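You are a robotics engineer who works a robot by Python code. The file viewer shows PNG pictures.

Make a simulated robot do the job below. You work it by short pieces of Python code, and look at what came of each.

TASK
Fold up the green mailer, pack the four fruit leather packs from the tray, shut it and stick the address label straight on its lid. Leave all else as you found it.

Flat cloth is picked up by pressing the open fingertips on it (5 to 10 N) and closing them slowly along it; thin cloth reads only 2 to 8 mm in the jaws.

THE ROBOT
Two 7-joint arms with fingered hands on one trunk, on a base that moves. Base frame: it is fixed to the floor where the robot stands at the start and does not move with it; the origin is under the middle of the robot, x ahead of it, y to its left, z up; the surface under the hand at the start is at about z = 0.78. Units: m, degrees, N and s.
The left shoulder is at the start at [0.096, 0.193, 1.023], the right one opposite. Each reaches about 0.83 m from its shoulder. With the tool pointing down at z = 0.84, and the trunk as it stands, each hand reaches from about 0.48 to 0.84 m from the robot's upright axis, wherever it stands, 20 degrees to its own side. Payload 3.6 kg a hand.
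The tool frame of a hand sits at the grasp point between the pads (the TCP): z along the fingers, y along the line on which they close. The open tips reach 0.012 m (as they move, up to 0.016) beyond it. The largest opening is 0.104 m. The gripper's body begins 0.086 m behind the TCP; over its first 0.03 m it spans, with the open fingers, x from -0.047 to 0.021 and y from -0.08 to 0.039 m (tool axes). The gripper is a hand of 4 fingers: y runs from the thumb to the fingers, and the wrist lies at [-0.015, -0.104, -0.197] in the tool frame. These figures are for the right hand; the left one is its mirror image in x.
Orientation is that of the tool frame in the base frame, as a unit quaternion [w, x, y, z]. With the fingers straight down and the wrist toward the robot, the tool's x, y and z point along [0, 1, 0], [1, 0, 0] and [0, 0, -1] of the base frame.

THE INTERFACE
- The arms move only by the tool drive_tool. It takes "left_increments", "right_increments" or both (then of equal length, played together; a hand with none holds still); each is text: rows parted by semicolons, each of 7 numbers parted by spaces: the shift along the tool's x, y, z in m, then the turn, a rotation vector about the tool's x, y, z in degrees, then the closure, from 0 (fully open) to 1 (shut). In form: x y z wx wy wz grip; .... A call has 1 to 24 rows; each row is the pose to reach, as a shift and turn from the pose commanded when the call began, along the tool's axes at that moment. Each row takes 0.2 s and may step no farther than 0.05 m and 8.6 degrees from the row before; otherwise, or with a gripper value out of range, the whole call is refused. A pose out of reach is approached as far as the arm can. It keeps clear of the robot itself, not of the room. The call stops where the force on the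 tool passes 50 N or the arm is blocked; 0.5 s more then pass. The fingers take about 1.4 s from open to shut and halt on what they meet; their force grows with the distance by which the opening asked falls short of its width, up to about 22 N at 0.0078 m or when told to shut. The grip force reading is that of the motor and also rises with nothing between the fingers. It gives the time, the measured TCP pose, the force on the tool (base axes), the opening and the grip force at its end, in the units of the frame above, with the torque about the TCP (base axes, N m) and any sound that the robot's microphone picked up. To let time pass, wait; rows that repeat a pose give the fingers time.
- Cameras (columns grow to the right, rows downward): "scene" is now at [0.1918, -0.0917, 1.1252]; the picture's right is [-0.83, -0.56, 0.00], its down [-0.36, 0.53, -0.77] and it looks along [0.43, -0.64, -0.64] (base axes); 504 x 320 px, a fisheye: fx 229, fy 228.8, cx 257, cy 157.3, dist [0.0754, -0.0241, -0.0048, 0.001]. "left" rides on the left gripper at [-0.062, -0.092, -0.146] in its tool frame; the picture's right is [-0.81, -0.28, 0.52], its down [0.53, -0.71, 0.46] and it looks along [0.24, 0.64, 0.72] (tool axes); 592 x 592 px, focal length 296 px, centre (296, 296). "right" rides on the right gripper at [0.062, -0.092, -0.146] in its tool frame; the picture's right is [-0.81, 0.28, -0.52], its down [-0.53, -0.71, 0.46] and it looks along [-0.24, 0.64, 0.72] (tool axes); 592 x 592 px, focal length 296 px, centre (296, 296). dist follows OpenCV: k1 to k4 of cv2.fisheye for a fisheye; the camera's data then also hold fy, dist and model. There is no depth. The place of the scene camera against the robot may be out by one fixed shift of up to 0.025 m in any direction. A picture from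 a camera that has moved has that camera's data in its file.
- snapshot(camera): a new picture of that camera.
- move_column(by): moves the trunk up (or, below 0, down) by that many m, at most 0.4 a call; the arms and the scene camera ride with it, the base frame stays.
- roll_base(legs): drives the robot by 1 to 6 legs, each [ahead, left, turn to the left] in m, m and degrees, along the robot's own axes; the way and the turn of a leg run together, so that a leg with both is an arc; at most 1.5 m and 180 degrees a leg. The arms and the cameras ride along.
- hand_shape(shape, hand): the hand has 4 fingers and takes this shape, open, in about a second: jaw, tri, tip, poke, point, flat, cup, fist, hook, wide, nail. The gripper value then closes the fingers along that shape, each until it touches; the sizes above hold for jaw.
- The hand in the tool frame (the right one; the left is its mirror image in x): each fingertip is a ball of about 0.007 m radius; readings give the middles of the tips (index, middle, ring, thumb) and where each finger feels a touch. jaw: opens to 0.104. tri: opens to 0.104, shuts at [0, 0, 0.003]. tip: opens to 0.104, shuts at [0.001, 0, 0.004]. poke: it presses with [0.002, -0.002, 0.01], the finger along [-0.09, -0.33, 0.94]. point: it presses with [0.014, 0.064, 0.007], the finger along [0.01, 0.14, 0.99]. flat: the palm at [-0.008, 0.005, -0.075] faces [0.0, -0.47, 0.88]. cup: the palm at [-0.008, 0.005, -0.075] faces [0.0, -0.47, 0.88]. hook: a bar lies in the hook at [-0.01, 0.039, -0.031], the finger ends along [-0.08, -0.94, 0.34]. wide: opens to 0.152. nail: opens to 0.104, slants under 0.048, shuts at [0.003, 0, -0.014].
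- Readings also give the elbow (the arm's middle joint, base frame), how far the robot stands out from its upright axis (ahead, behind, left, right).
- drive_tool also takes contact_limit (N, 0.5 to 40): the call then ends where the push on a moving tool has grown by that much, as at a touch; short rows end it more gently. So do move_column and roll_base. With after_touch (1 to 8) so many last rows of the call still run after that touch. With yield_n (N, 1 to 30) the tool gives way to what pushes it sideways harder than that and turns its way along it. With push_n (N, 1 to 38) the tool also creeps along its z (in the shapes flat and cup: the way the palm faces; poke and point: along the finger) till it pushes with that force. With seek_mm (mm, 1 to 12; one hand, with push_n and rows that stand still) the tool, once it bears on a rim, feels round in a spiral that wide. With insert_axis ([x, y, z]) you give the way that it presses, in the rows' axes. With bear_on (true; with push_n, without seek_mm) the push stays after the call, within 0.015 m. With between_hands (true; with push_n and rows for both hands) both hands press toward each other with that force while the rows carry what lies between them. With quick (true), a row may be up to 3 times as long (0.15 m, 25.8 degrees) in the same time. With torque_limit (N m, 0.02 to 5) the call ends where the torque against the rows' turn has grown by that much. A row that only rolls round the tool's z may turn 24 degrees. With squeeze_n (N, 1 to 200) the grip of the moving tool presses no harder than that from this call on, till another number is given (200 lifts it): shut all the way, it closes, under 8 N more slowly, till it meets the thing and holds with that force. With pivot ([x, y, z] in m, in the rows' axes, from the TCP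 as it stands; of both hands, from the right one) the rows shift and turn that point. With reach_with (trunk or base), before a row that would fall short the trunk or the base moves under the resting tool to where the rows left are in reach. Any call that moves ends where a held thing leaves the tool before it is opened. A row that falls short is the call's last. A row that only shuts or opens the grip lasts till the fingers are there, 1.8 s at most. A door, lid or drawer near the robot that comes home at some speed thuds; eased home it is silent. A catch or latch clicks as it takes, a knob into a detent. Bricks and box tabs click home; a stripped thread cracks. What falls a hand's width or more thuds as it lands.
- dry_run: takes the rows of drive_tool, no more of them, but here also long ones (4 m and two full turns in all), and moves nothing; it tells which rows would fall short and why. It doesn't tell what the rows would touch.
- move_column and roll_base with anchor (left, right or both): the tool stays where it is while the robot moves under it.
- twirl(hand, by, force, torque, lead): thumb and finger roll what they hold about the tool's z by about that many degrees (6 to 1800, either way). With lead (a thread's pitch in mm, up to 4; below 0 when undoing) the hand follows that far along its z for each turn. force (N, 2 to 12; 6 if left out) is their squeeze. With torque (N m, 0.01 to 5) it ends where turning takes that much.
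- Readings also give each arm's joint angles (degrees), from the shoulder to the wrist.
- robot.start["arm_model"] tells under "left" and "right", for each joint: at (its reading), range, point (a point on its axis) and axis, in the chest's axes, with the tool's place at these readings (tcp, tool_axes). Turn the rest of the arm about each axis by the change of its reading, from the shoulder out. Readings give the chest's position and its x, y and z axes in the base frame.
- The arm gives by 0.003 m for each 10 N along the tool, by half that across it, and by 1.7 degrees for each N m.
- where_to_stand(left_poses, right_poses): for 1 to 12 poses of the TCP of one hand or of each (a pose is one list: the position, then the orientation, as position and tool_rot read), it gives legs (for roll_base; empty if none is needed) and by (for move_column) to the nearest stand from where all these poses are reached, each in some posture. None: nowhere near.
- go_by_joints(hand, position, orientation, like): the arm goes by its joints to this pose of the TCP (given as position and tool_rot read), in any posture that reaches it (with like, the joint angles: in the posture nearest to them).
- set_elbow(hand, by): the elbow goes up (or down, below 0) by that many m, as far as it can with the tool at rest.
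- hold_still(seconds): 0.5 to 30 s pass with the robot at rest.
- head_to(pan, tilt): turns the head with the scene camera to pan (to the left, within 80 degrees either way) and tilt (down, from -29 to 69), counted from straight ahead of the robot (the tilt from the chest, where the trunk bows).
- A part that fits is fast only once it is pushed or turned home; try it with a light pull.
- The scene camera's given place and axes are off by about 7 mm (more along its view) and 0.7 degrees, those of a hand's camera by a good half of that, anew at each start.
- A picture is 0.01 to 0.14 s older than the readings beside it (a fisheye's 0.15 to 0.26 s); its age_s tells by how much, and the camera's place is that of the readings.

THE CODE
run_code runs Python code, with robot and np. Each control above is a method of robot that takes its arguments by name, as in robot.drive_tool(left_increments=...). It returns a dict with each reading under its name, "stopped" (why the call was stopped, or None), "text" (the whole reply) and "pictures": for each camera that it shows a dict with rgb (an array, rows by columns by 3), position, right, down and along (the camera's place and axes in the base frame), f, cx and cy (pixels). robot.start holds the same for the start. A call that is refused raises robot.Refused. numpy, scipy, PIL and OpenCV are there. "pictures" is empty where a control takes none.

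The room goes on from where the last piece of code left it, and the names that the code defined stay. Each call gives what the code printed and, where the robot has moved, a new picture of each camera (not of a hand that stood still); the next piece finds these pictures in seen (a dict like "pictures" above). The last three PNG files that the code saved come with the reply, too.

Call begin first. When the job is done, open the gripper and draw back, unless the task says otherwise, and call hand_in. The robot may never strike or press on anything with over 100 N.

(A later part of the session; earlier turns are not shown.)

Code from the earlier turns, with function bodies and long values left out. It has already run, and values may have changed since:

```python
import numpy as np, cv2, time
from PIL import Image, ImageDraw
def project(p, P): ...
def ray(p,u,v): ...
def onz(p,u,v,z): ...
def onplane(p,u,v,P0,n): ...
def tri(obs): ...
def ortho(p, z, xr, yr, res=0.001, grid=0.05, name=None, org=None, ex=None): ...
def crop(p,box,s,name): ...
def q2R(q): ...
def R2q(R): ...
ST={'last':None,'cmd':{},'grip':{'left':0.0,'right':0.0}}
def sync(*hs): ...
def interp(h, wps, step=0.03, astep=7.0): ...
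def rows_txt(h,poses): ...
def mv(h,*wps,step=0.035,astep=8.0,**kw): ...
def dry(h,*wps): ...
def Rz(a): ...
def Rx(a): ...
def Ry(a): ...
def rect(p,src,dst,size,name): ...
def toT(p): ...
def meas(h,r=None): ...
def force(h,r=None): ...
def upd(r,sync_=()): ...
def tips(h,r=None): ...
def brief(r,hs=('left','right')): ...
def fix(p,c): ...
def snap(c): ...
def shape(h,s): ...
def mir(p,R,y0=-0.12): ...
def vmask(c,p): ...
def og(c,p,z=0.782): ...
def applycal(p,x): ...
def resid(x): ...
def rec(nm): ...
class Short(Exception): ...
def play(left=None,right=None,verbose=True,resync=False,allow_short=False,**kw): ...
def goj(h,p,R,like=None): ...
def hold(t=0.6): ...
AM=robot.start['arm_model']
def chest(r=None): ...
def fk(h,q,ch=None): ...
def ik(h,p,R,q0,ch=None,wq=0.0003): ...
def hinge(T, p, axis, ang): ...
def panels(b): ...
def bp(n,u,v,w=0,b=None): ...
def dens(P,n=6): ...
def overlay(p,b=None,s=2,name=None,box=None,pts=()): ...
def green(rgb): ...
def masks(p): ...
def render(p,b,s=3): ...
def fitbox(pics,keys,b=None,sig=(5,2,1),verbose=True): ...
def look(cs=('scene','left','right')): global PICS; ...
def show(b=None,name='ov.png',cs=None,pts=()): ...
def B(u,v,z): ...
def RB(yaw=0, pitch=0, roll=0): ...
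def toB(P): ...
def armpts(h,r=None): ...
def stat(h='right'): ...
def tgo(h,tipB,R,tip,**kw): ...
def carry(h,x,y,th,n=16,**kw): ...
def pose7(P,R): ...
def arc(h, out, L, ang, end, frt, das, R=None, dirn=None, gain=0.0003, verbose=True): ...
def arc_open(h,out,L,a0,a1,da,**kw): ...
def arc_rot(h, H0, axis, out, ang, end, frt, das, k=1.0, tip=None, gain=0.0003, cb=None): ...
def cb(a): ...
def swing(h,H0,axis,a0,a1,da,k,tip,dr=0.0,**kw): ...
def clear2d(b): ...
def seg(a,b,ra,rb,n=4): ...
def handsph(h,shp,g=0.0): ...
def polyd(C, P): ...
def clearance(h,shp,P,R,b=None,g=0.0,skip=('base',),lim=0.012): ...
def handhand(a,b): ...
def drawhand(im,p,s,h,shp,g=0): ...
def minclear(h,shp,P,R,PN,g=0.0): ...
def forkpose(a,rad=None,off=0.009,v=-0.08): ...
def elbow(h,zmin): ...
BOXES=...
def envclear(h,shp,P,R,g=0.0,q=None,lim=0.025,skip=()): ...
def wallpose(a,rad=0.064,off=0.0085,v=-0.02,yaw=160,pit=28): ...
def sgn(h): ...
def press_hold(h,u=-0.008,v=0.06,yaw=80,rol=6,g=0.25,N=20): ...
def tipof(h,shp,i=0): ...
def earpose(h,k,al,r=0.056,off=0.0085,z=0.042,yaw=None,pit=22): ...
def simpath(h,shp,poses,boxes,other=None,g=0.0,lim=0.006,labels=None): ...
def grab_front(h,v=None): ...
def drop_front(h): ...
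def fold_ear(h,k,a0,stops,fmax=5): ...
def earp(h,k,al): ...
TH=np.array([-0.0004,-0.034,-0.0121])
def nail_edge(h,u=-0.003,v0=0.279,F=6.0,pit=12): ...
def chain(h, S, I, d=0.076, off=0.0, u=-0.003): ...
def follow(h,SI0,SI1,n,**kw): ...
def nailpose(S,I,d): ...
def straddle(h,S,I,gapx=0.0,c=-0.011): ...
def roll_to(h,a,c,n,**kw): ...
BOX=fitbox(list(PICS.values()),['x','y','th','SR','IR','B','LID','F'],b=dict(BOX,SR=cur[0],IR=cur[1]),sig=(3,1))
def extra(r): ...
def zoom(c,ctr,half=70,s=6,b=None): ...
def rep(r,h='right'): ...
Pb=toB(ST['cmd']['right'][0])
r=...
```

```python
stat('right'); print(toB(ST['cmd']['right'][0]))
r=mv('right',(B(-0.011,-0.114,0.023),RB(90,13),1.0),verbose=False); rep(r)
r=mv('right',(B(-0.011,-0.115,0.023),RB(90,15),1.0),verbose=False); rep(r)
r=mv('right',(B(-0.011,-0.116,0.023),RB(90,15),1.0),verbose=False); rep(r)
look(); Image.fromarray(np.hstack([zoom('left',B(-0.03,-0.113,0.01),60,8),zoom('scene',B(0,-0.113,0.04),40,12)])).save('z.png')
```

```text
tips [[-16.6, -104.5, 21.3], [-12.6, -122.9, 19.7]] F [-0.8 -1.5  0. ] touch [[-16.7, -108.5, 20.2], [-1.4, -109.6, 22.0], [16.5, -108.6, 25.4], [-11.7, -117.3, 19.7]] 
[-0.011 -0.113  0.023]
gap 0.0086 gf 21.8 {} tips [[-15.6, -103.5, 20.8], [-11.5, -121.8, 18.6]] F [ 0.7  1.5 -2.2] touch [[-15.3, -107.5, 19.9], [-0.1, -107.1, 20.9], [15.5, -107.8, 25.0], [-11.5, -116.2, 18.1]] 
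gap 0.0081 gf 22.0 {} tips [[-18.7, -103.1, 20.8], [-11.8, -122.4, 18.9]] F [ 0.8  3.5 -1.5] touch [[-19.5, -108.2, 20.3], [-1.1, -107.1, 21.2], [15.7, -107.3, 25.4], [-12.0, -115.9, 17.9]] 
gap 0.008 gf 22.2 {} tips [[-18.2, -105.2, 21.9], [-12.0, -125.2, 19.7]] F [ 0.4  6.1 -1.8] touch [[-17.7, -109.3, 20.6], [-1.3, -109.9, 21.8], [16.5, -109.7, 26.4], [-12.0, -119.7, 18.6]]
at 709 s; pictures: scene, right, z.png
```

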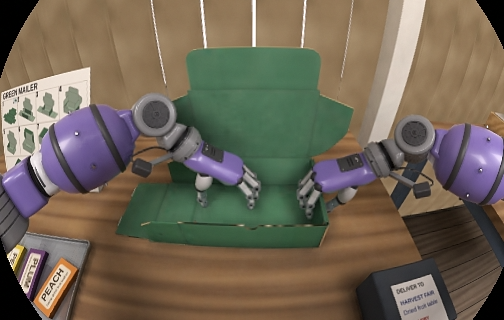

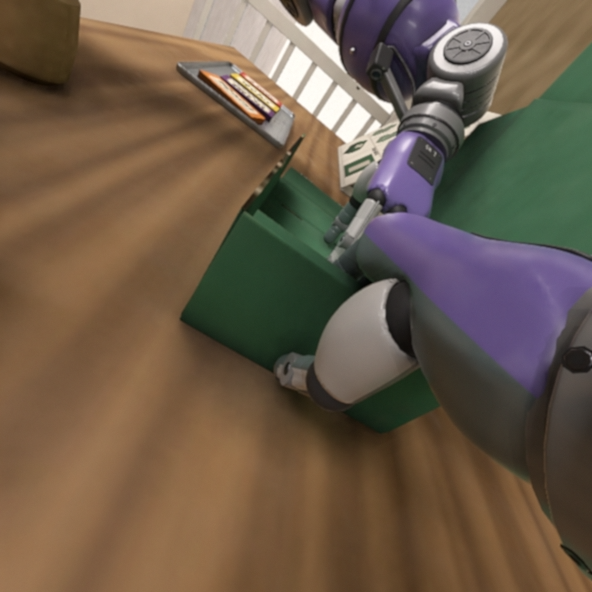

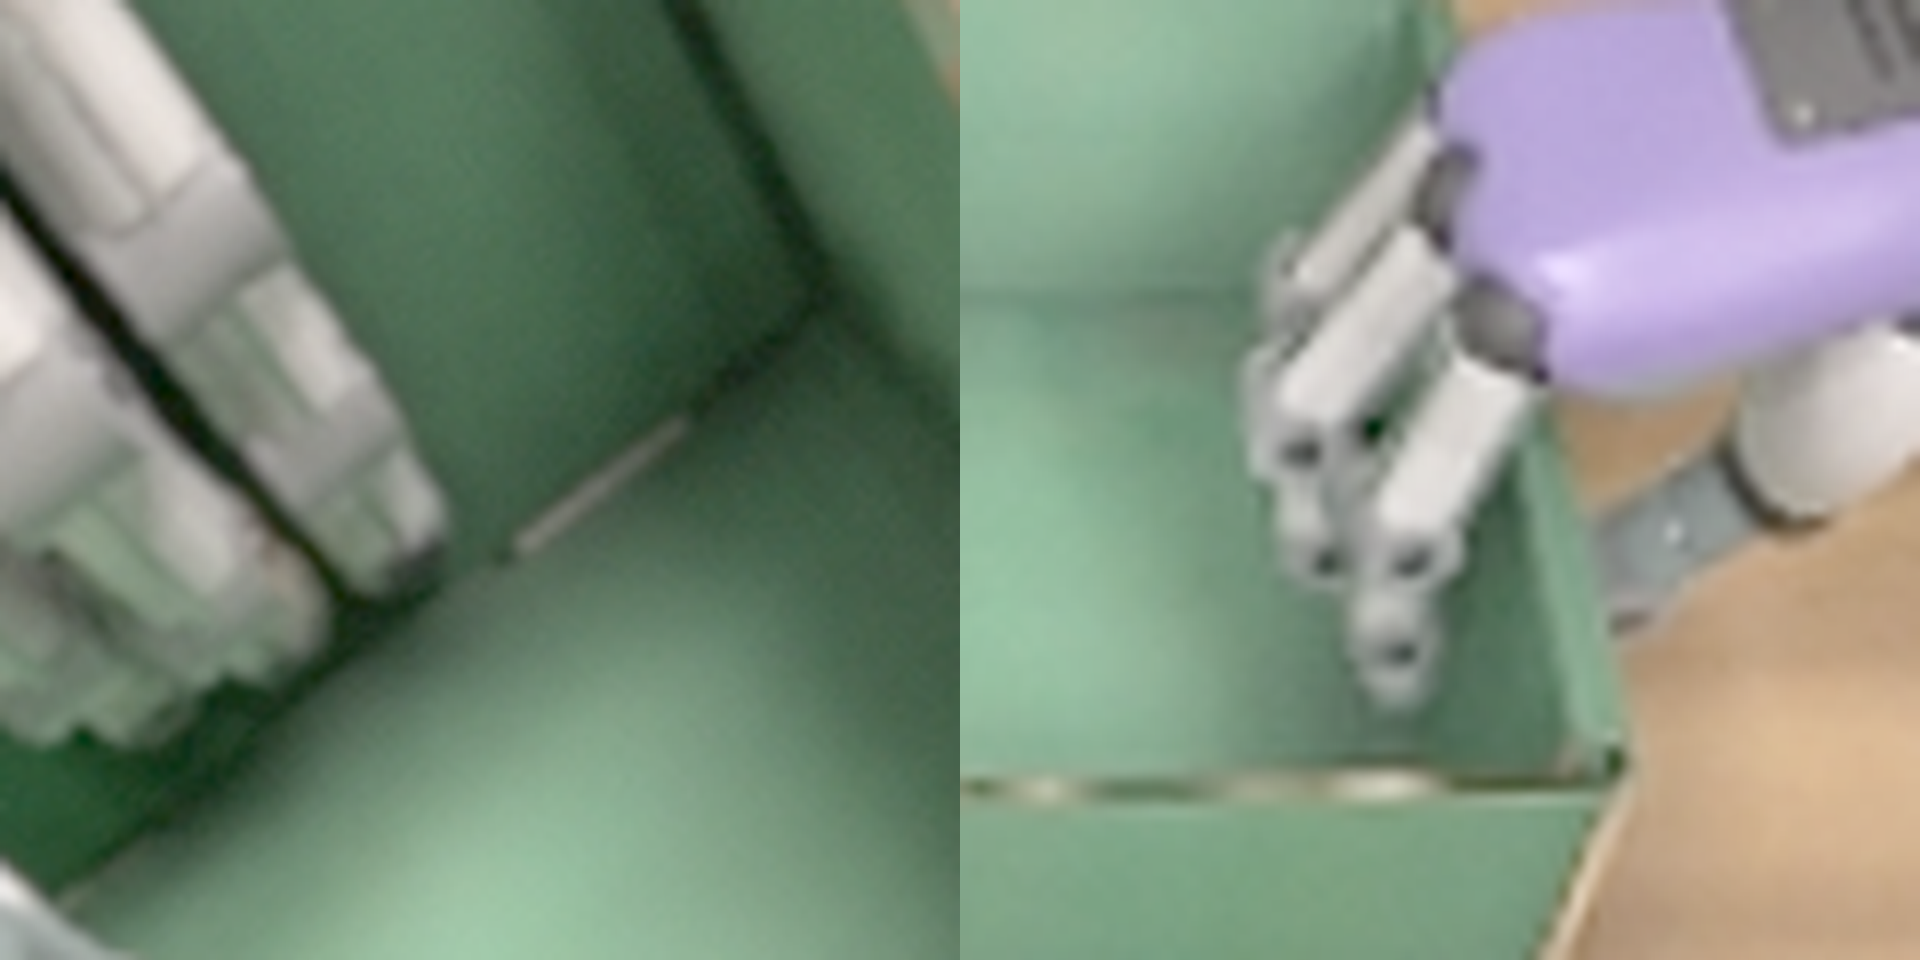

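```python
r=mv('right',(B(-0.011,-0.114,0.023),RB(90,12),1.0),verbose=False); rep(r)
for g in (0.9,0.84,0.78):
    r=mv('right',(None,None,g),verbose=False); rep(r)
look(); Image.fromarray(np.hstack([zoom('left',B(-0.03,-0.113,0.01),60,8),zoom('scene',B(0,-0.113,0.04),40,12)])).save('z.png')
```

```text
gap 0.0078 gf 21.6 {} tips [[-18.0, -104.9, 21.6], [-12.3, -125.0, 19.1]] F [ 0.9  2.  -2. ] touch [[-17.7, -109.9, 20.5], [-0.1, -110.0, 21.9], [16.2, -110.8, 26.4], [-11.9, -119.3, 18.8]] 
gap 0.0131 gf 6.8 {'heard': 'click, click'} tips [[-18.6, -105.2, 20.7], [-11.3, -126.1, 19.7]] F [0.3 0.5 0.5] touch [[-19.1, -109.9, 20.3], [-2.3, -109.4, 21.5], None, [-12.1, -119.5, 19.5]] 
gap 0.0158 gf 0.1 {'heard': 'click, click'} tips [[-18.5, -99.6, 21.4], [-11.9, -127.7, 17.1]] F [0.7 0.2 0. ] touch None 
gap 0.0236 gf 0.1 {} tips [[-18.7, -95.6, 22.1], [-12.5, -132.0, 15.6]] F [ 0.5  0.3 -0.7] touch None
at 713 s; pictures: scene, right, z.png
```

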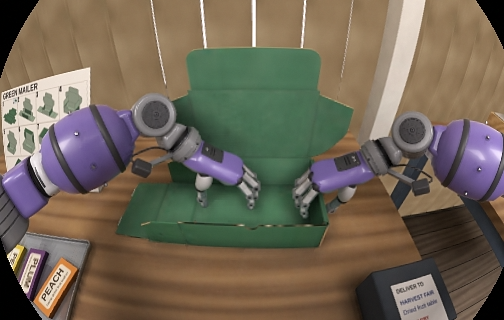

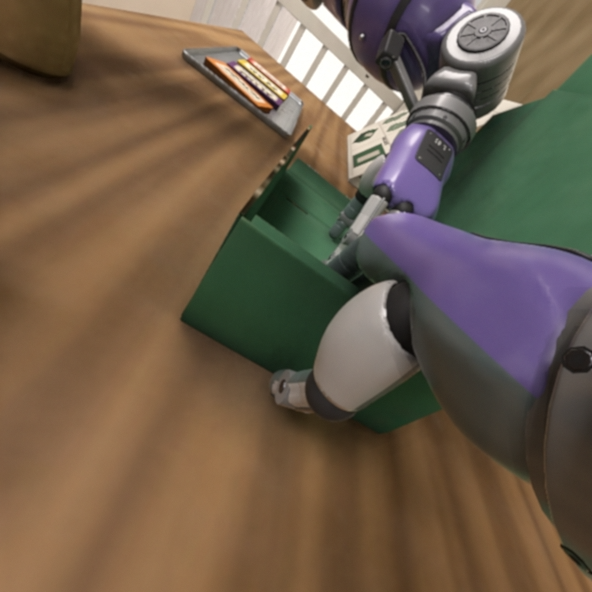

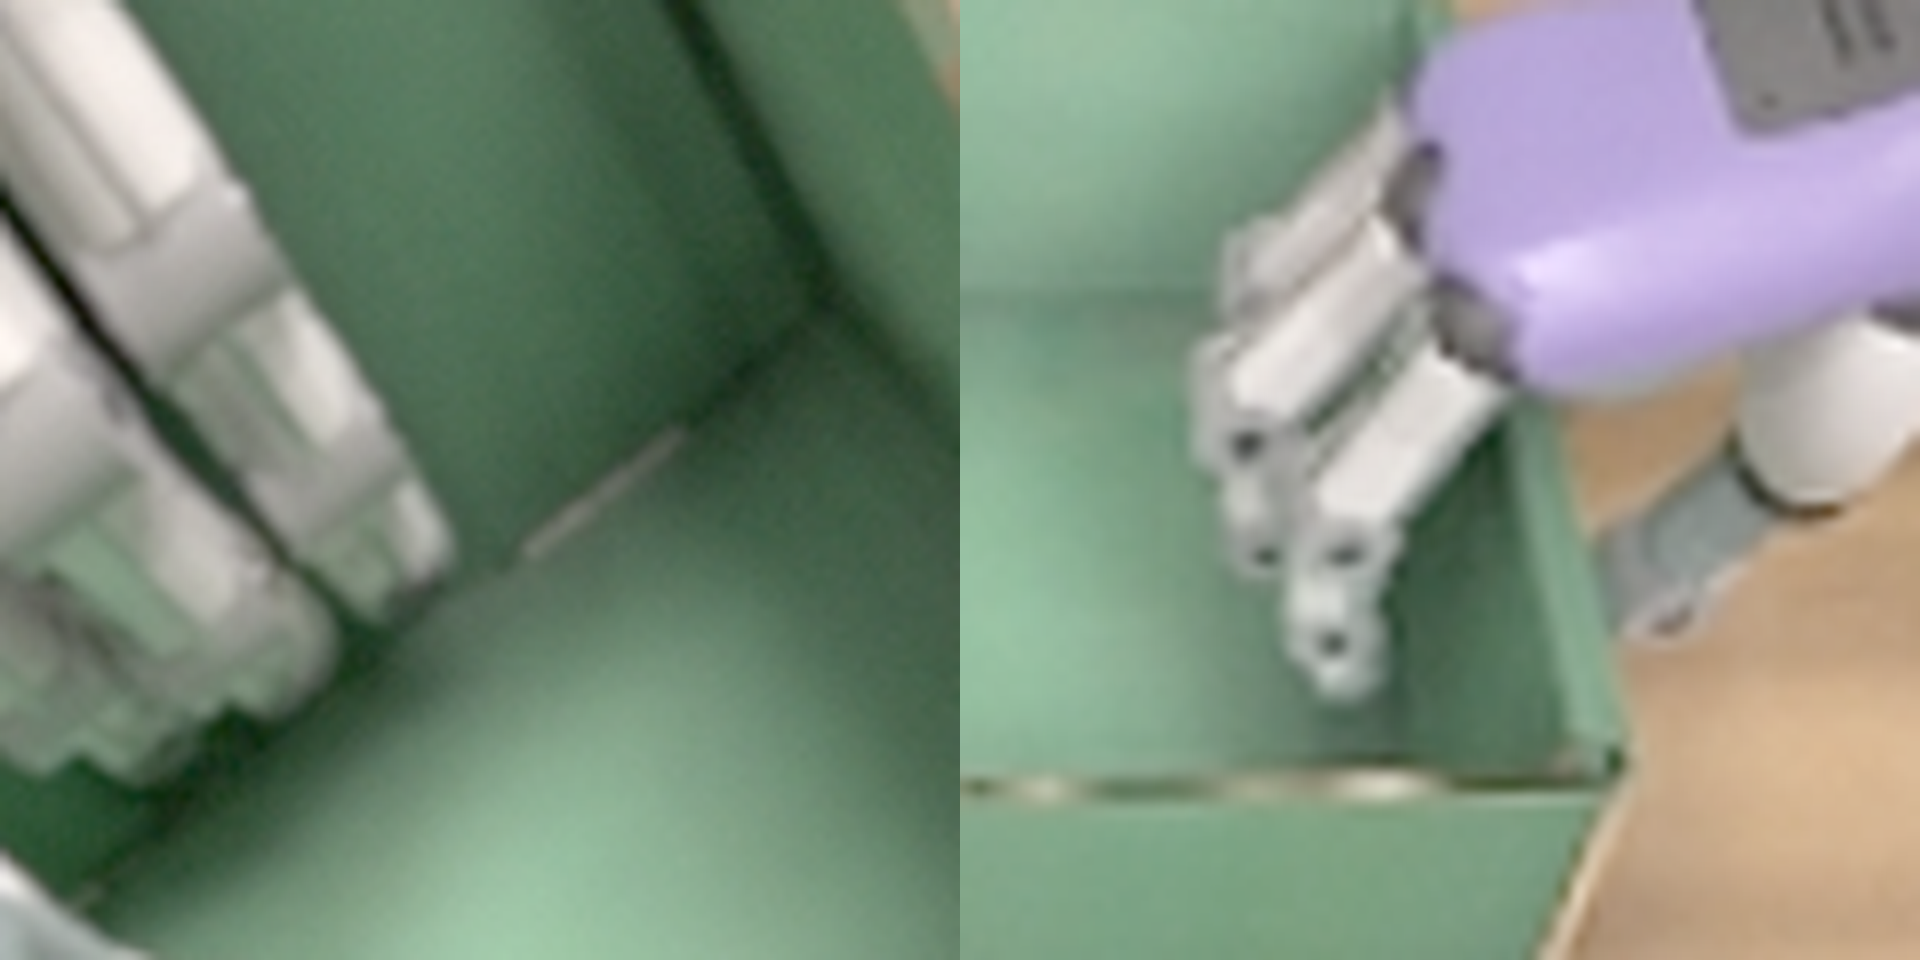

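```python
r=mv('right',(None,None,0.6),verbose=False); rep(r)
r=mv('right',(B(-0.011,-0.116,0.06),RB(90,8),0.6),(B(-0.02,-0.125,0.125),RB(90,8),0.6),step=0.02,verbose=False); rep(r)
sync('left'); P,R=ST['cmd']['left']
try: r=mv('left',(P+[0,0,0.02],R),step=0.01,verbose=False); rep(r,'left')
except Short as e: print('short',e)
sync('left'); P,R=ST['cmd']['left']
r=mv('left',(P+[-0.01,0,0.11],R),step=0.03,verbose=False); rep(r,'left')
look(); BOX.update(SR=90,IR=180,FR=90,BR=90)
b=fitbox(list(PICS.values()),['x','y','th','F','B','LID','TK','FL','BL','SL','DL','DR'],sig=(3,1.5)); show(b)
```

```text
gap 0.0419 gf 0.0 {} tips [[-17.7, -86.5, 23.7], [-11.9, -141.3, 13.9]] F [-1.1  0.6  0.8] touch None 
gap 0.0421 gf 0.0 {} tips [[-26.4, -97.2, 123.6], [-20.6, -152.6, 117.8]] F [-0.5 -1.3  0.5] touch None 
gap 0.0781 gf 0.0 {} tips [[8.0, 13.6, 19.0], [10.8, 106.5, 19.6]] F [ 0.4 -0.3 -0.7] touch None 
gap 0.0783 gf 0.0 {} tips [[-1.9, 12.8, 129.1], [1.9, 105.5, 129.7]] F [0.  0.  0.4] touch None 
fit {'x': 0.7035, 'y': -0.144, 'th': -5.7, 'F': 87.2, 'B': 90.7, 'LID': 1.4, 'TK': 1.5, 'FL': -0.9, 'BL': -2.0, 'SL': 1.6, 'DL': 1.4, 'DR': 1.4} cost 2056.6
at 718 s; pictures: scene, right, left, ov.png
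```

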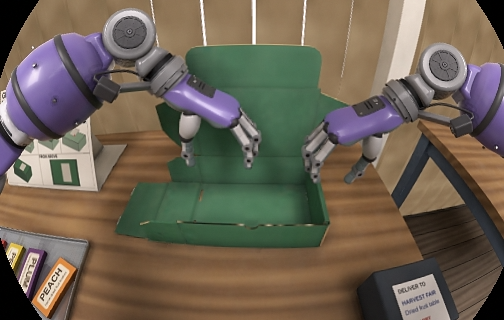

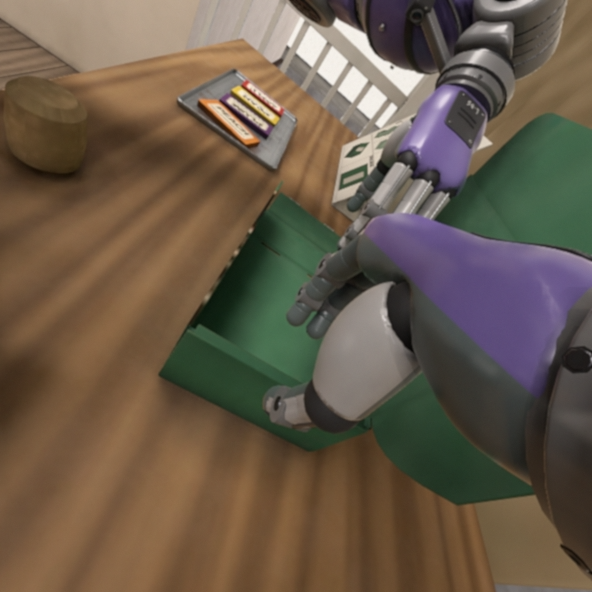

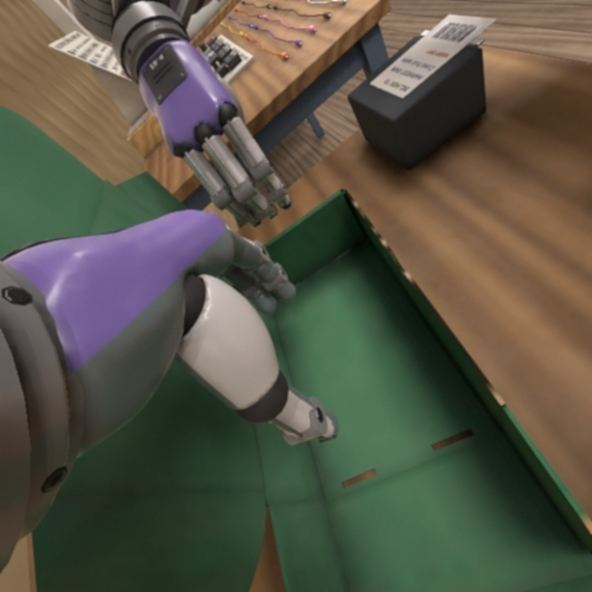

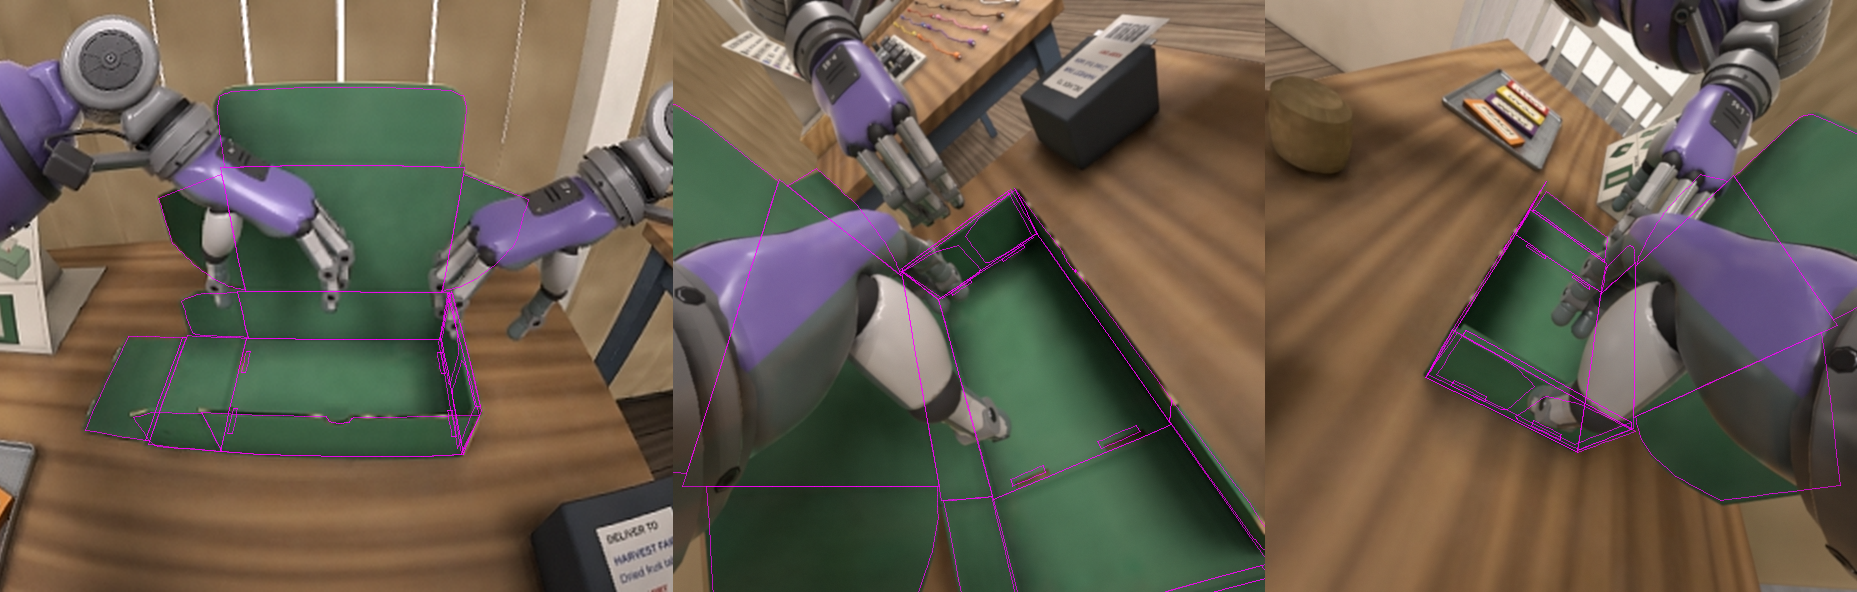

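```python
BOX.update({k:b[k] for k in ['x','y','th','F','B','LID','TK']}); BOX.update(FL=0,BL=0,SL=0,DL=1,DR=0,F=88.5,B=90)
print(BOXES)
s=-1; Rh=RB(80,0)@Ry(s*6); Ph=B(-0.008,s*0.04,0.012)
print(clearance('right','jaw',Ph,Rh,g=0.25,lim=0.02))
for k in 'BF':
    als=[-18,-6,10,30,50,70,90,110,128]
    print(k); simpath('left','point',[earp('left',k,a) for a in als],[dict(BOX,**{k+'L':max(a,0)}) for a in als],other=('right','jaw',Ph,Rh),labels=als)
```

```text
{'printer': ((0.36, -0.43, 0.78), (0.522, -0.296, 0.862)), 'cyl': ((0.386, -0.115, 0.78), (0.45, -0.05, 0.845)), 'tray': ((0.43, 0.183, 0.78), (0.64, 0.56, 0.81)), 'card': ((0.775, 0.22, 0.78), (0.98, 0.55, 1.0)), 'table': ((0.31, -0.467, 0.7), (1.03, 0.9, 0.78)), 'table2': ((0.2, -1.5, 0.7), (1.01, -0.765, 0.8))}
{}
B
-18 [104, 38, -66, 54, 113, -72, -73] 0.0 {} {'card': (-49, 53), 'table': (13, 24)} 0.162
-6 [103, 41, -66, 58, 114, -71, -71] 0.0 {'BL': (5, [-10, 50, -45])} {'card': (-54, 53), 'table': (13, 24)} 0.161
10 [101, 45, -66, 64, 115, -70, -70] 0.0 {'BL': (2, [-14, 61, 0])} {'card': (-58, 53), 'table': (13, 24)} 0.158
30 [98, 49, -65, 71, 116, -67, -69] 0.0 {'BL': (1, [-14, 61, 0])} {'card': (-48, 53), 'table': (13, 24)} 0.149
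50 [95, 52, -64, 77, 117, -64, -68] 0.0 {'BL': (1, [-14, 61, 0])} {'card': (-30, 53), 'table': (13, 24)} 0.135
70 [93, 53, -64, 82, 118, -61, -67] 0.0 {'BL': (1, [-14, 61, 0])} {'card': (-15, 53), 'table': (13, 24)} 0.117
90 [92, 53, -64, 85, 118, -59, -66] 0.0 {'BL': (1, [-14, 61, 0])} {'card': (-3, 53), 'table': (13, 24)} 0.096
110 [92, 52, -65, 87, 116, -57, -63] 0.0 {'BL': (1, [-14, 61, 0])} {'card': (10, 53), 'table': (13, 24)} 0.075
128 [93, 49, -66, 87, 115, -55, -61] 0.0 {'BL': (1, [-14, 61, 0])} {'table': (13, 24)} 0.059
F
-18 [100, 84, -84, 121, 114, -38, -51] 0.0 {} {} 0.169
-6 [100, 83, -83, 118, 115, -40, -52] 0.0 {'FL': (6, [-11, 58, -32])} {} 0.166
10 [100, 79, -82, 112, 119, -43, -58] 0.0 {'FL': (1, [-14, 61, 0])} {} 0.161
30 [101, 72, -80, 103, 125, -50, -66] 0.0 {'FL': (1, [-14, 61, 0])} {} 0.149
50 [101, 65, -79, 95, 128, -56, -72] 0.0 {'FL': (1, [-14, 61, 0])} {} 0.134
70 [102, 59, -78, 87, 129, -61, -77] 0.0 {'FL': (1, [-14, 61, 0])} {'card': (2, 53)} 0.115
90 [102, 52, -78, 81, 131, -66, -82] 0.0 {'FL': (1, [-14, 61, 0])} {'card': (-16, 53)} 0.095
110 [103, 51, -79, 83, 129, -63, -79] 0.0 {'FL': (2, [-14, 61, 0])} {'card': (1, 53)} 0.074
128 [103, 51, -79, 87, 128, -61, -76] 0.0 {'FL': (2, [-14, 61, 0])} {} 0.058
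at 718 s; pictures: none, as the robot has not moved
```

```python
def margin(h,q):
    rg=np.array(AM[h]['range']); return float(np.minimum(q-rg[:,0],rg[:,1]-q).min())
def evalposes(h,lst):
    q=ST['last'][h+'_joint angles']; worst=dict(err=0,marg=99,env=99,q2=0,who=None)
    for shp,P,R,g in lst:
        q,e1,e2=ik(h,P,R,q); ec=envclear(h,shp,P,R,g=g,q=q,lim=0.2,skip=('table',))
        m=min(ec.items(),key=lambda kv:kv[1][0]) if ec else (None,(200,0))
        worst['err']=max(worst['err'],round(e1,3)); worst['marg']=min(worst['marg'],round(margin(h,q))); worst['q2']=max(worst['q2'],round(q[1]))
        if m[1][0]<worst['env']: worst['env']=m[1][0]; worst['who']=m[0]
    return worst
B0=dict(BOX)
for x,y,th in [(0.70,-0.144,6),(0.70,-0.144,12),(0.68,-0.17,6),(0.68,-0.17,12),(0.70,-0.18,10),(0.70,-0.20,6),(0.68,-0.20,6),(0.70,-0.20,14),(0.68,-0.15,16)]:
    BOX.update(x=x,y=y,th=th)
    LB=[('point',)+earp('left','B',a)+(0,) for a in (-12,20,60,128)]
    LF=[('point',)+earp('left','F',a)+(0,) for a in (-12,30,90,128)]
    R=RB(-90,12); th_=TH*[-1,1,1]
    LS=[('nail',B(-0.003,0.293,0.011)-R@th_,R,0.5),('nail',chain('left',6,41)-R@th_,R,0.5),('nail',chain('left',62,45)-R@th_,R,0.5)]+[('jaw',)+straddle('left',*si) for si in ((52,24),(90,62),(90,120),(90,153))]
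    RH=[('jaw',B(-0.008,-0.04,0.012),RB(80,0)@Ry(-6),0.25)]
    print((x,y,th),'2d',round(clear2d(BOX),3)); 
    for n,h,l in (('B','left',LB),('F','left',LF),('S','left',LS),('H','right',RH)): print('   ',n,evalposes(h,l))
BOX.update(B0)
```

```text
(0.7, -0.144, 6) 2d 0.053
    B {'err': 0, 'marg': 40, 'env': -12, 'q2': 67, 'who': 'card'}
    F {'err': 0, 'marg': 7, 'env': 52, 'q2': 92, 'who': 'card'}
    S {'err': 0, 'marg': 14, 'env': 18, 'q2': 72, 'who': 'tray'}
    H {'err': 0, 'marg': 40, 'env': 97, 'q2': 46, 'who': 'printer'}
(0.7, -0.144, 12) 2d 0.054
    B {'err': 0, 'marg': 32, 'env': 26, 'q2': 72, 'who': 'card'}
    F {'err': np.float64(0.004), 'marg': 0, 'env': 71, 'q2': 93, 'who': 'tray'}
    S {'err': 0, 'marg': 9, 'env': 11, 'q2': 80, 'who': 'tray'}
    H {'err': 0, 'marg': 43, 'env': 99, 'q2': 45, 'who': None}
(0.68, -0.17, 6) 2d 0.077
    B {'err': 0, 'marg': 34, 'env': 10, 'q2': 67, 'who': 'card'}
    F {'err': 0, 'marg': 1, 'env': 77, 'q2': 91, 'who': 'tray'}
    S {'err': 0, 'marg': 14, 'env': 31, 'q2': 74, 'who': 'tray'}
    H {'err': 0, 'marg': 34, 'env': 82, 'q2': 52, 'who': 'printer'}
(0.68, -0.17, 12) 2d 0.075
    B {'err': 0, 'marg': 26, 'env': 48, 'q2': 73, 'who': 'card'}
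    F {'err': np.float64(0.016), 'marg': 0, 'env': 80, 'q2': 90, 'who': 'tray'}
    S {'err': 0, 'marg': 10, 'env': 37, 'q2': 82, 'who': 'tray'}
    H {'err': 0, 'marg': 38, 'env': 92, 'q2': 51, 'who': 'printer'}
(0.7, -0.18, 10) 2d 0.089
    B {'err': 0, 'marg': 33, 'env': 19, 'q2': 67, 'who': 'card'}
    F {'err': np.float64(0.004), 'marg': 0, 'env': 81, 'q2': 86, 'who': 'tray'}
    S {'err': 0, 'marg': 17, 'env': 45, 'q2': 75, 'who': 'tray'}
    H {'err': 0, 'marg': 42, 'env': 99, 'q2': 50, 'who': None}
(0.7, -0.2, 6) 2d 0.108
    B {'err': 0, 'marg': 38, 'env': 9, 'q2': 61, 'who': 'card'}
    F {'err': 0, 'marg': 2, 'env': 76, 'q2': 82, 'who': 'card'}
    S {'err': 0, 'marg': 23, 'env': 49, 'q2': 67, 'who': 'card'}
    H {'err': 0, 'marg': 40, 'env': 95, 'q2': 54, 'who': 'printer'}
(0.68, -0.2, 6) 2d 0.089
    B {'err': 0, 'marg': 33, 'env': 24, 'q2': 64, 'who': 'card'}
    F {'err': np.float64(0.004), 'marg': 0, 'env': 84, 'q2': 84, 'who': 'tray'}
    S {'err': 0, 'marg': 20, 'env': 61, 'q2': 71, 'who': 'tray'}
    H {'err': 0, 'marg': 35, 'env': 82, 'q2': 57, 'who': 'printer'}
(0.7, -0.2, 14) 2d 0.108
    B {'err': 0, 'marg': 27, 'env': 51, 'q2': 67, 'who': 'card'}
    F {'err': np.float64(0.019), 'marg': 0, 'env': 69, 'q2': 80, 'who': 'cyl'}
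    S {'err': 0, 'marg': 20, 'env': 69, 'q2': 77, 'who': 'tray'}
    H {'err': 0, 'marg': 45, 'env': 99, 'q2': 51, 'who': None}
(0.68, -0.15, 16) 2d 0.053
    B {'err': 0, 'marg': 23, 'env': 63, 'q2': 78, 'who': 'tray'}
    F {'err': np.float64(0.024), 'marg': 0, 'env': 76, 'q2': 94, 'who': 'tray'}
    S {'err': 0, 'marg': 0, 'env': 22, 'q2': 88, 'who': 'tray'}
    H {'err': 0, 'marg': 41, 'env': 99, 'q2': 47, 'who': None}
at 718 s; pictures: none, as the robot has not moved
```

```python
P,R=ST['cmd']['left']
mv('left',(P+[-0.03,0.06,0.03],R),verbose=False)
R=RB(90,4)
print(clearance('right','jaw',B(-0.011,-0.116,0.045),R,g=0.6,lim=0.02))
mv('right',(B(-0.011,-0.116,0.11),R,0.6),(B(-0.011,-0.116,0.045),R,0.6),step=0.025,verbose=False); stat('right')
r=mv('right',(None,None,1.0),squeeze_n=18,verbose=False); rep(r)
r=carry('right',0.70,-0.20,13,n=16,verbose=False); rep(r)
r=mv('right',(None,None,0.6),verbose=False,squeeze_n=200); rep(r)
P,R=ST['cmd']['right']; r=mv('right',(P+[0,0,0.08],R),verbose=False); rep(r)
look()
b=fitbox(list(PICS.values()),['x','y','th','F','B','LID','TK','FL','BL','SL','DL','DR'],sig=(5,2.5,1.5)); show(b)
```

```text
{'FR': (19, [0, -28, 2]), 'SR': (17, [0, -28, 2]), 'IR': (20, [-29, 28, 3])}
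tips [[-16.7, -90.0, 41.1], [-10.9, -145.7, 39.5]] F [ 0.2 -0.4  0.5] touch None 
gap 0.0046 gf 18.0 {} tips [[-15.2, -111.1, 41.2], [-11.2, -130.1, 41.3]] F [ 0.1 -0.2 -0.1] touch [[-16.8, -114.9, 41.6], [-0.2, -116.5, 41.4], [17.2, -117.1, 45.0], [-10.8, -124.6, 40.4]] 
gap 0.0027 gf 17.8 {} tips [[-13.2, -109.7, 41.9], [-10.6, -129.6, 42.5]] F [ 0.   0.3 -0.2] touch [[-15.8, -114.5, 41.9], [-1.0, -116.2, 41.9], [15.4, -118.8, 45.3], [-9.4, -124.8, 42.0]] 
gap 0.0399 gf 0.1 {} tips [[-16.1, -89.0, 43.4], [-11.0, -145.4, 40.5]] F [ 0.  -0.3 -0.9] touch None 
gap 0.0399 gf 0.1 {} tips [[-17.0, -88.6, 124.3], [-11.9, -144.9, 121.4]] F [ 0.  -0.3 -0.6] touch None 
fit {'x': 0.7143, 'y': -0.2033, 'th': 4.2, 'F': 90.2, 'B': 85.9, 'LID': 9.0, 'TK': -3.9, 'FL': -1.2, 'BL': 2.5, 'SL': 0.4, 'DL': -2.9, 'DR': -0.1} cost 1174.8
at 729 s; pictures: scene, right, left, ov.png
```

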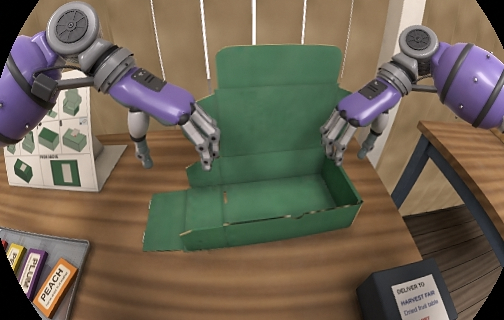

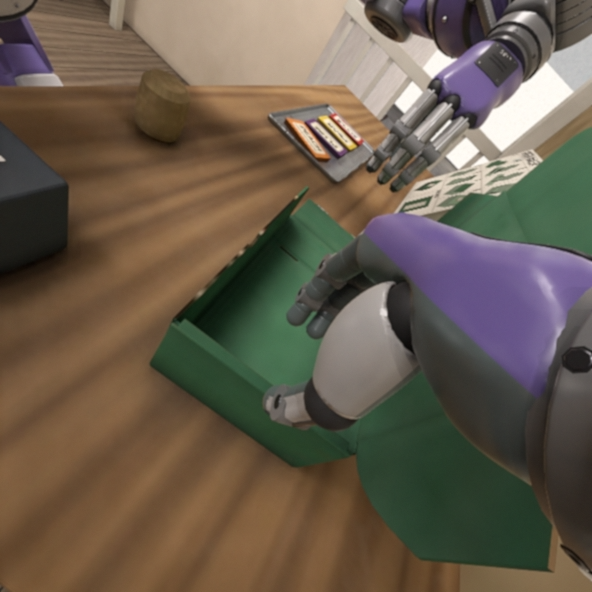

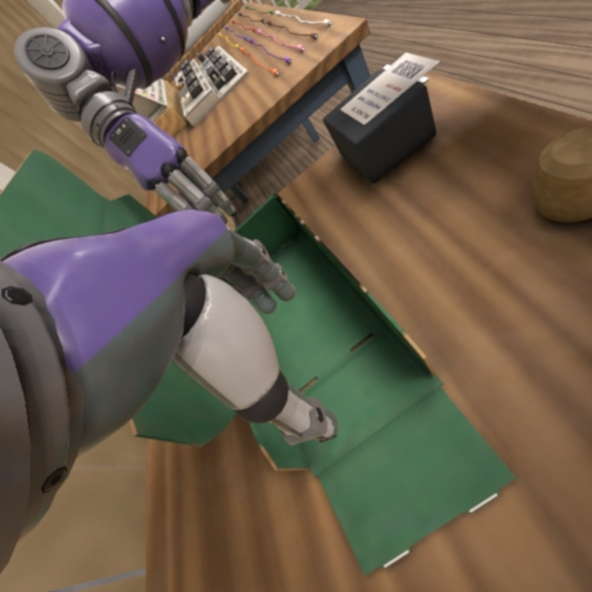

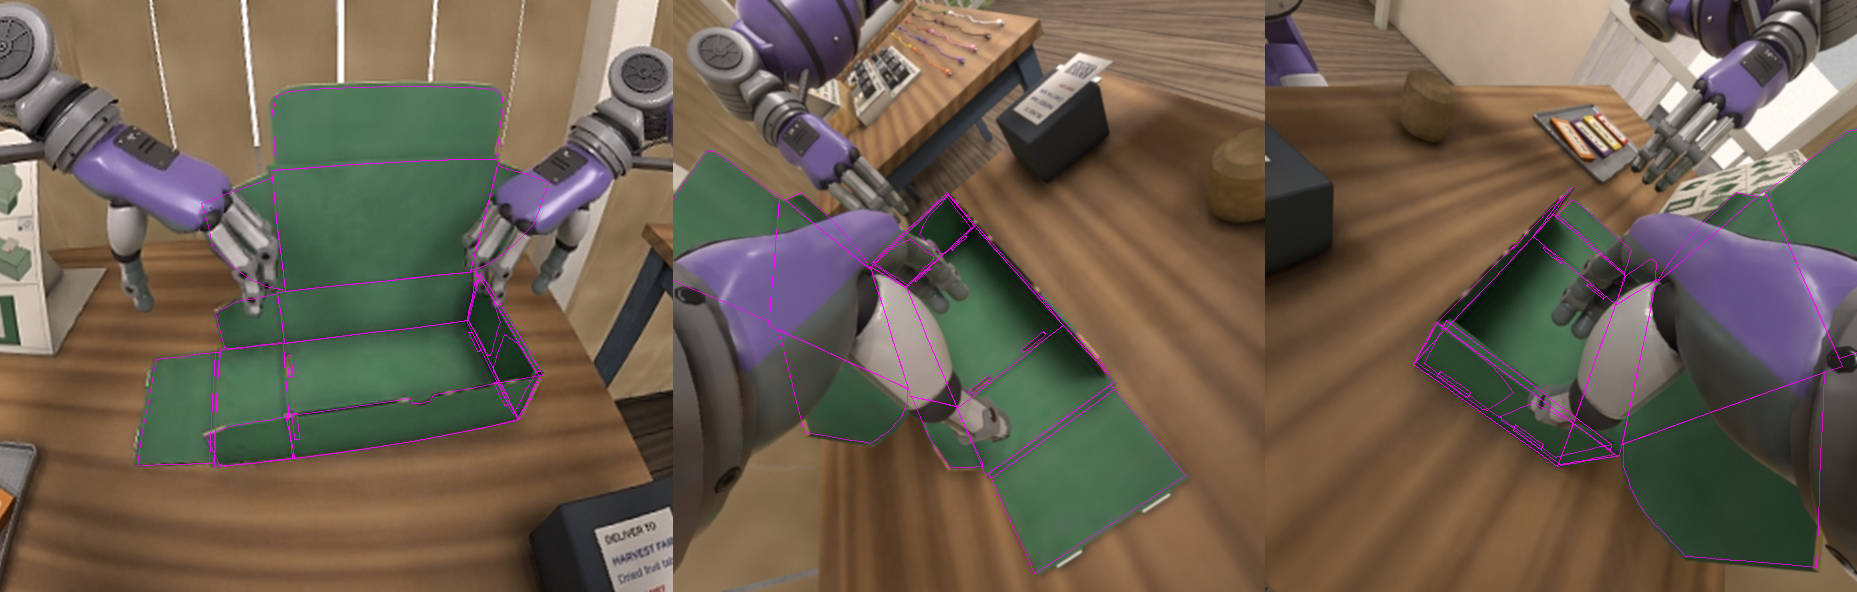

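```python
BOX.update({k:b[k] for k in ['x','y','th']}); BOX.update(F=89,B=89,LID=4,TK=0)
R=RB(90,4)
mv('right',(B(-0.011,-0.1185,0.11),R,0.6),(B(-0.011,-0.1185,0.040),R,0.6),step=0.025,verbose=False); stat('right')
r=mv('right',(None,None,1.0),squeeze_n=22,verbose=False); rep(r)
r=carry('right',0.687,-0.198,20,n=16,verbose=False); rep(r)
r=mv('right',(None,None,0.6),verbose=False,squeeze_n=200); rep(r)
P,R=ST['cmd']['right']; r=mv('right',(P+[0,0,0.08],R),verbose=False); rep(r)
look(); BOX.update(x=0.70,th=13)
b=fitbox(list(PICS.values()),['x','y','th','F','B','LID','TK','FL','BL','SL','DL','DR'],sig=(5,2.5,1.5)); show(b)
```

```text
tips [[-16.1, -91.1, 36.7], [-10.9, -147.4, 34.0]] F [ 0.7 -0.6  0.1] touch None 
gap 0.0056 gf 22.1 {} tips [[-16.8, -108.0, 37.7], [-11.3, -127.9, 36.1]] F [-1.1  0.3 -0.3] touch [[-16.1, -113.8, 36.0], [-1.4, -115.1, 36.3], [16.2, -115.5, 40.0], [-11.7, -123.7, 36.7]] 
gap 0.005 gf 22.3 {} tips [[-16.8, -107.2, 38.5], [-12.6, -126.7, 37.6]] F [ 0.4 -0.3 -0.3] touch [[-17.4, -111.2, 38.0], [-0.9, -114.5, 38.3], [14.3, -117.0, 40.8], [-11.5, -122.5, 39.0]] 
gap 0.0411 gf 0.1 {} tips [[-16.9, -89.7, 38.6], [-11.6, -146.8, 36.6]] F [ 0.3  0.6 -0.7] touch None 
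gap 0.0412 gf 0.0 {} tips [[-16.1, -90.1, 117.1], [-10.8, -147.2, 115.2]] F [ 0.2 -1.2 -0.1] touch None 
fit {'x': 0.712, 'y': -0.1993, 'th': 7.9, 'F': 90.6, 'B': 80.2, 'LID': 17.8, 'TK': -9.1, 'FL': -0.2, 'BL': 7.3, 'SL': 0.3, 'DL': -2.2, 'DR': 1.1} cost 2003.0
at 739 s; pictures: scene, right, ov.png
```

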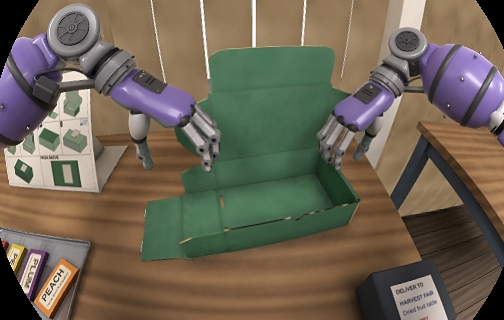

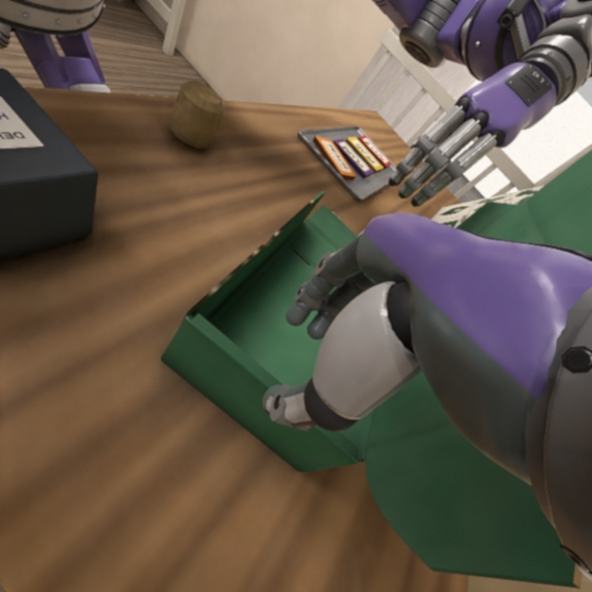

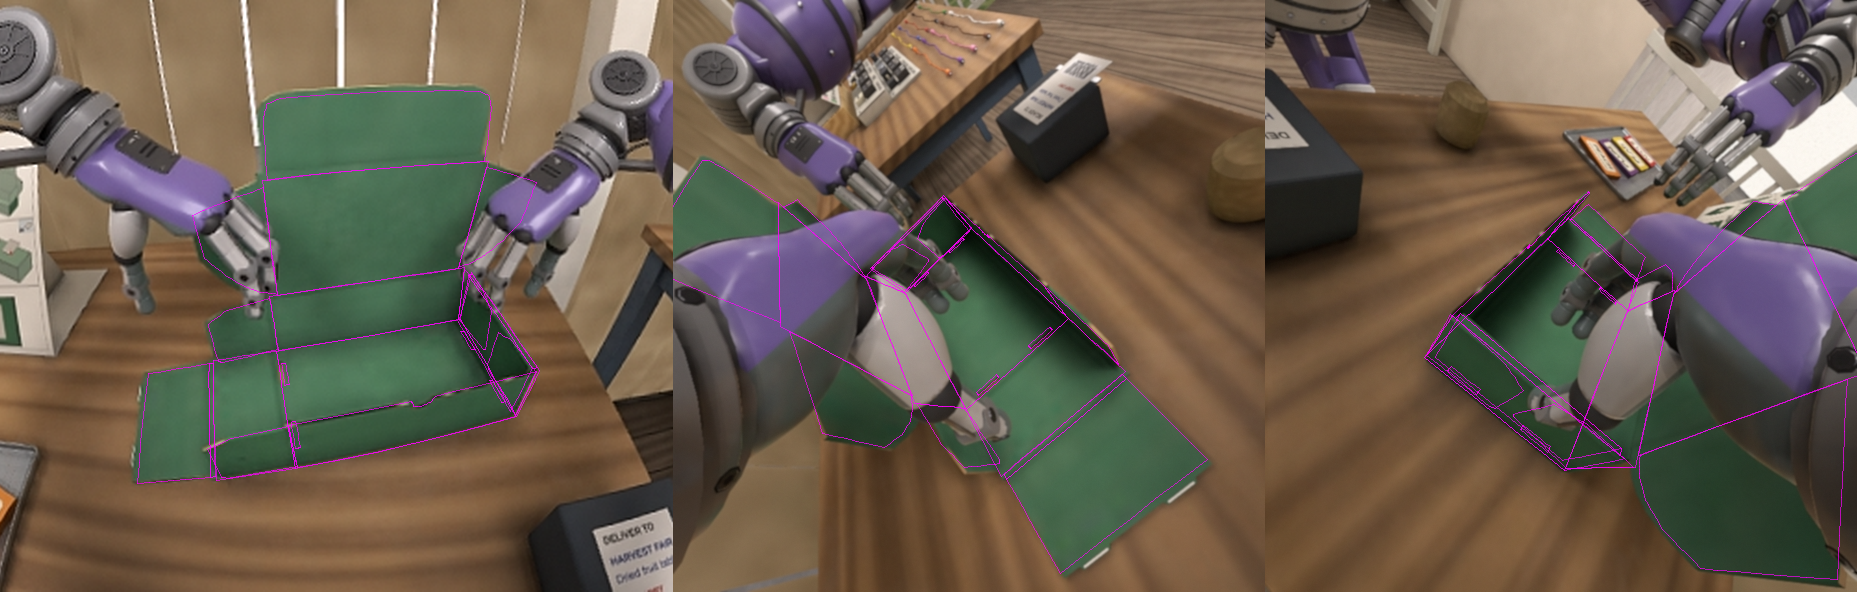

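```python
bb=dict(b); bb.update(B=90,LID=0,TK=0,BL=0,FL=0,DL=0,DR=0,SL=0,F=90)
b2=fitbox(list(PICS.values()),['x','y','th','F','B','LID'],b=bb,sig=(2.5,1.2))
BOX.update({k:b2[k] for k in ['x','y','th']}); BOX.update(F=90,B=90,LID=2,TK=0)
def earp(h,k,al):
    t=np.clip(al/90,0,1)
    if k=='F': return earpose(h,k,al,yaw=68+16*t,pit=10+6*t,r=0.060,z=0.022)
    return earpose(h,k,al,yaw=63+9*t,pit=8+8*t,r=0.060,z=0.020)
Rh=RB(80,0)@Ry(-6); Ph=B(-0.008,-0.04,0.012)
for k in 'BF':
    als=[-18,-6,10,30,50,70,90,110,128]
    print(k); simpath('left','point',[earp('left',k,a) for a in als],[dict(BOX,**{k+'L':max(a,0)}) for a in als],other=('right','jaw',Ph,Rh),labels=als,lim=0.01)
    print([envclear('left','point',*earp('left',k,a),q=ik('left',*earp('left',k,a),ST['last']['left_joint angles'])[0],lim=0.06,skip=('table',)) for a in als])
```

```text
fit {'x': 0.713, 'y': -0.1993, 'th': 7.9, 'F': 89.8, 'B': 88.5, 'LID': 4.6} cost 2349.9
B
-18 [100, 55, -74, 94, 94, -45, -25] 0.0 {'BL': (6, [-17, 31, -27])} {'table': (13, 24)} 0.162
-6 [100, 57, -74, 97, 93, -44, -24] 0.0 {'BL': (3, [-10, 50, -45])} {'table': (13, 24)} 0.161
10 [98, 60, -74, 101, 93, -42, -24] 0.0 {'BL': (0, [-11, 58, -32])} {'table': (13, 24)} 0.158
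30 [96, 62, -74, 105, 94, -40, -26] 0.0 {'BL': (1, [-14, 61, 0])} {'table': (13, 24)} 0.149
50 [95, 63, -74, 107, 95, -38, -27] 0.0 {'BL': (2, [-14, 61, 0])} {'table': (13, 24)} 0.135
70 [94, 62, -74, 109, 94, -36, -28] 0.0 {'BL': (1, [-14, 61, 0])} {'table': (13, 24)} 0.117
90 [93, 59, -74, 109, 95, -34, -29] 0.0 {'BL': (1, [-14, 61, 0])} {'table': (13, 24)} 0.096
110 [94, 56, -75, 109, 90, -34, -24] 0.0 {'BL': (1, [-14, 61, 0])} {'table': (13, 24)} 0.075
128 [95, 53, -76, 107, 88, -35, -21] 0.0 {'BL': (2, [-14, 61, 0])} {'table': (13, 24)} 0.059
[{'card': (32, 53)}, {'card': (40, 53)}, {'card': (51, 53)}, {}, {}, {}, {}, {}, {}]
F
-18 [90, 79, -79, 139, 69, -33, 0] 0.0 {} {} 0.169
-6 [91, 79, -79, 136, 73, -33, -3] 0.0 {'FL': (6, [-11, 58, -32])} {} 0.166
10 [92, 77, -78, 131, 81, -33, -13] 0.0 {'FL': (1, [-11, 58, -32])} {} 0.161
30 [92, 74, -77, 124, 93, -34, -26] 0.0 {'FL': (2, [-14, 61, 0])} {} 0.149
50 [92, 69, -75, 118, 100, -37, -36] 0.0 {'FL': (2, [-14, 61, 0])} {} 0.134
70 [92, 64, -74, 112, 105, -39, -43] 0.0 {'FL': (2, [-14, 61, 0])} {} 0.115
90 [93, 59, -73, 107, 108, -42, -48] 0.0 {'FL': (2, [-14, 61, 0])} {} 0.095
110 [94, 56, -74, 107, 105, -41, -43] 0.0 {'FL': (1, [-14, 61, 0])} {} 0.074
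128 [95, 54, -75, 109, 101, -39, -39] 0.0 {'FL': (1, [-14, 61, 0])} {} 0.058
[{}, {}, {}, {}, {}, {}, {}, {}, {}]
at 739 s; pictures: none, as the robot has not moved
```

```python
def earp(h,k,al):
    t=np.clip(al/90,0,1)
    if k=='F': return earpose(h,k,al,yaw=66+18*t,pit=9+7*t,r=0.060,z=0.022)
    return earpose(h,k,al,yaw=65+7*t,pit=6+10*t,r=0.060,z=0.020)
P,R=ST['cmd']['left']; mv('left',(P+[-0.02,0.03,0.0],R),verbose=False)
press_hold('right',u=-0.008,v=0.04,yaw=80,rol=6)
elbow('right',0.98)
shape('left','point'); sync('left')
P0,R0=earp('left','B',-10); ev=Rz(BOX['th'])@[0,1,0]; eu=Rz(BOX['th'])@[1,0,0]
app=[(P0+ev*0.04-eu*0.04+[0,0,0.10],R0),(P0+ev*0.035-eu*0.035+[0,0,0.01],R0),(P0+ev*0.035,R0),(P0+ev*0.018,R0),(P0,R0)]
simpath('left','point',app,[BOX]*5,lim=0.02)
q=ST['last']['left_joint angles']
print([envclear('left','point',*a,q=ik('left',*a,q)[0],lim=0.06,skip=('table',)) for a in app]); print(toB(meas('left')[0]))
```

```text
hold clear {} [ 0.1  -0.   -0.99]
tips [[-5.1, 6.4, 9.8], [-15.3, -85.1, 11.7]] F [-4.1 -1.1 19.9] touch [[-8.3, 10.6, 3.0], None, None, [-18.2, -91.4, 3.3]] 
right arm [[0.488, -0.538, 1.024], [0.571, -0.49, 1.011], [0.702, -0.345, 0.99]] [112  51 -87  99 105 -53 -52]
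0 [109, 66, -69, 106, 101, -58, -22] 0.0 {} {} 
1 [100, 64, -74, 103, 97, -47, -28] 0.0 {'BL': (18, [-14, 61, 0])} {} 
2 [100, 59, -73, 93, 100, -49, -34] 0.0 {} {'table': (13, 24)} 
3 [101, 57, -74, 93, 97, -48, -31] 0.0 {'BL': (12, [-14, 60, -8]), 'SL': (20, [-14, 61, 0])} {'table': (13, 24)} 
4 [101, 55, -75, 94, 95, -48, -27] 0.0 {'BL': (6, [-17, 31, -27]), 'SL': (20, [-14, 61, 0])} {'table': (13, 24)} 
[{}, {'card': (52, 53)}, {'card': (17, 53)}, {'card': (22, 53)}, {'card': (31, 53)}]
[-0.02486988  0.20877555  0.1651    ]
at 746 s; pictures: scene, right, left
```

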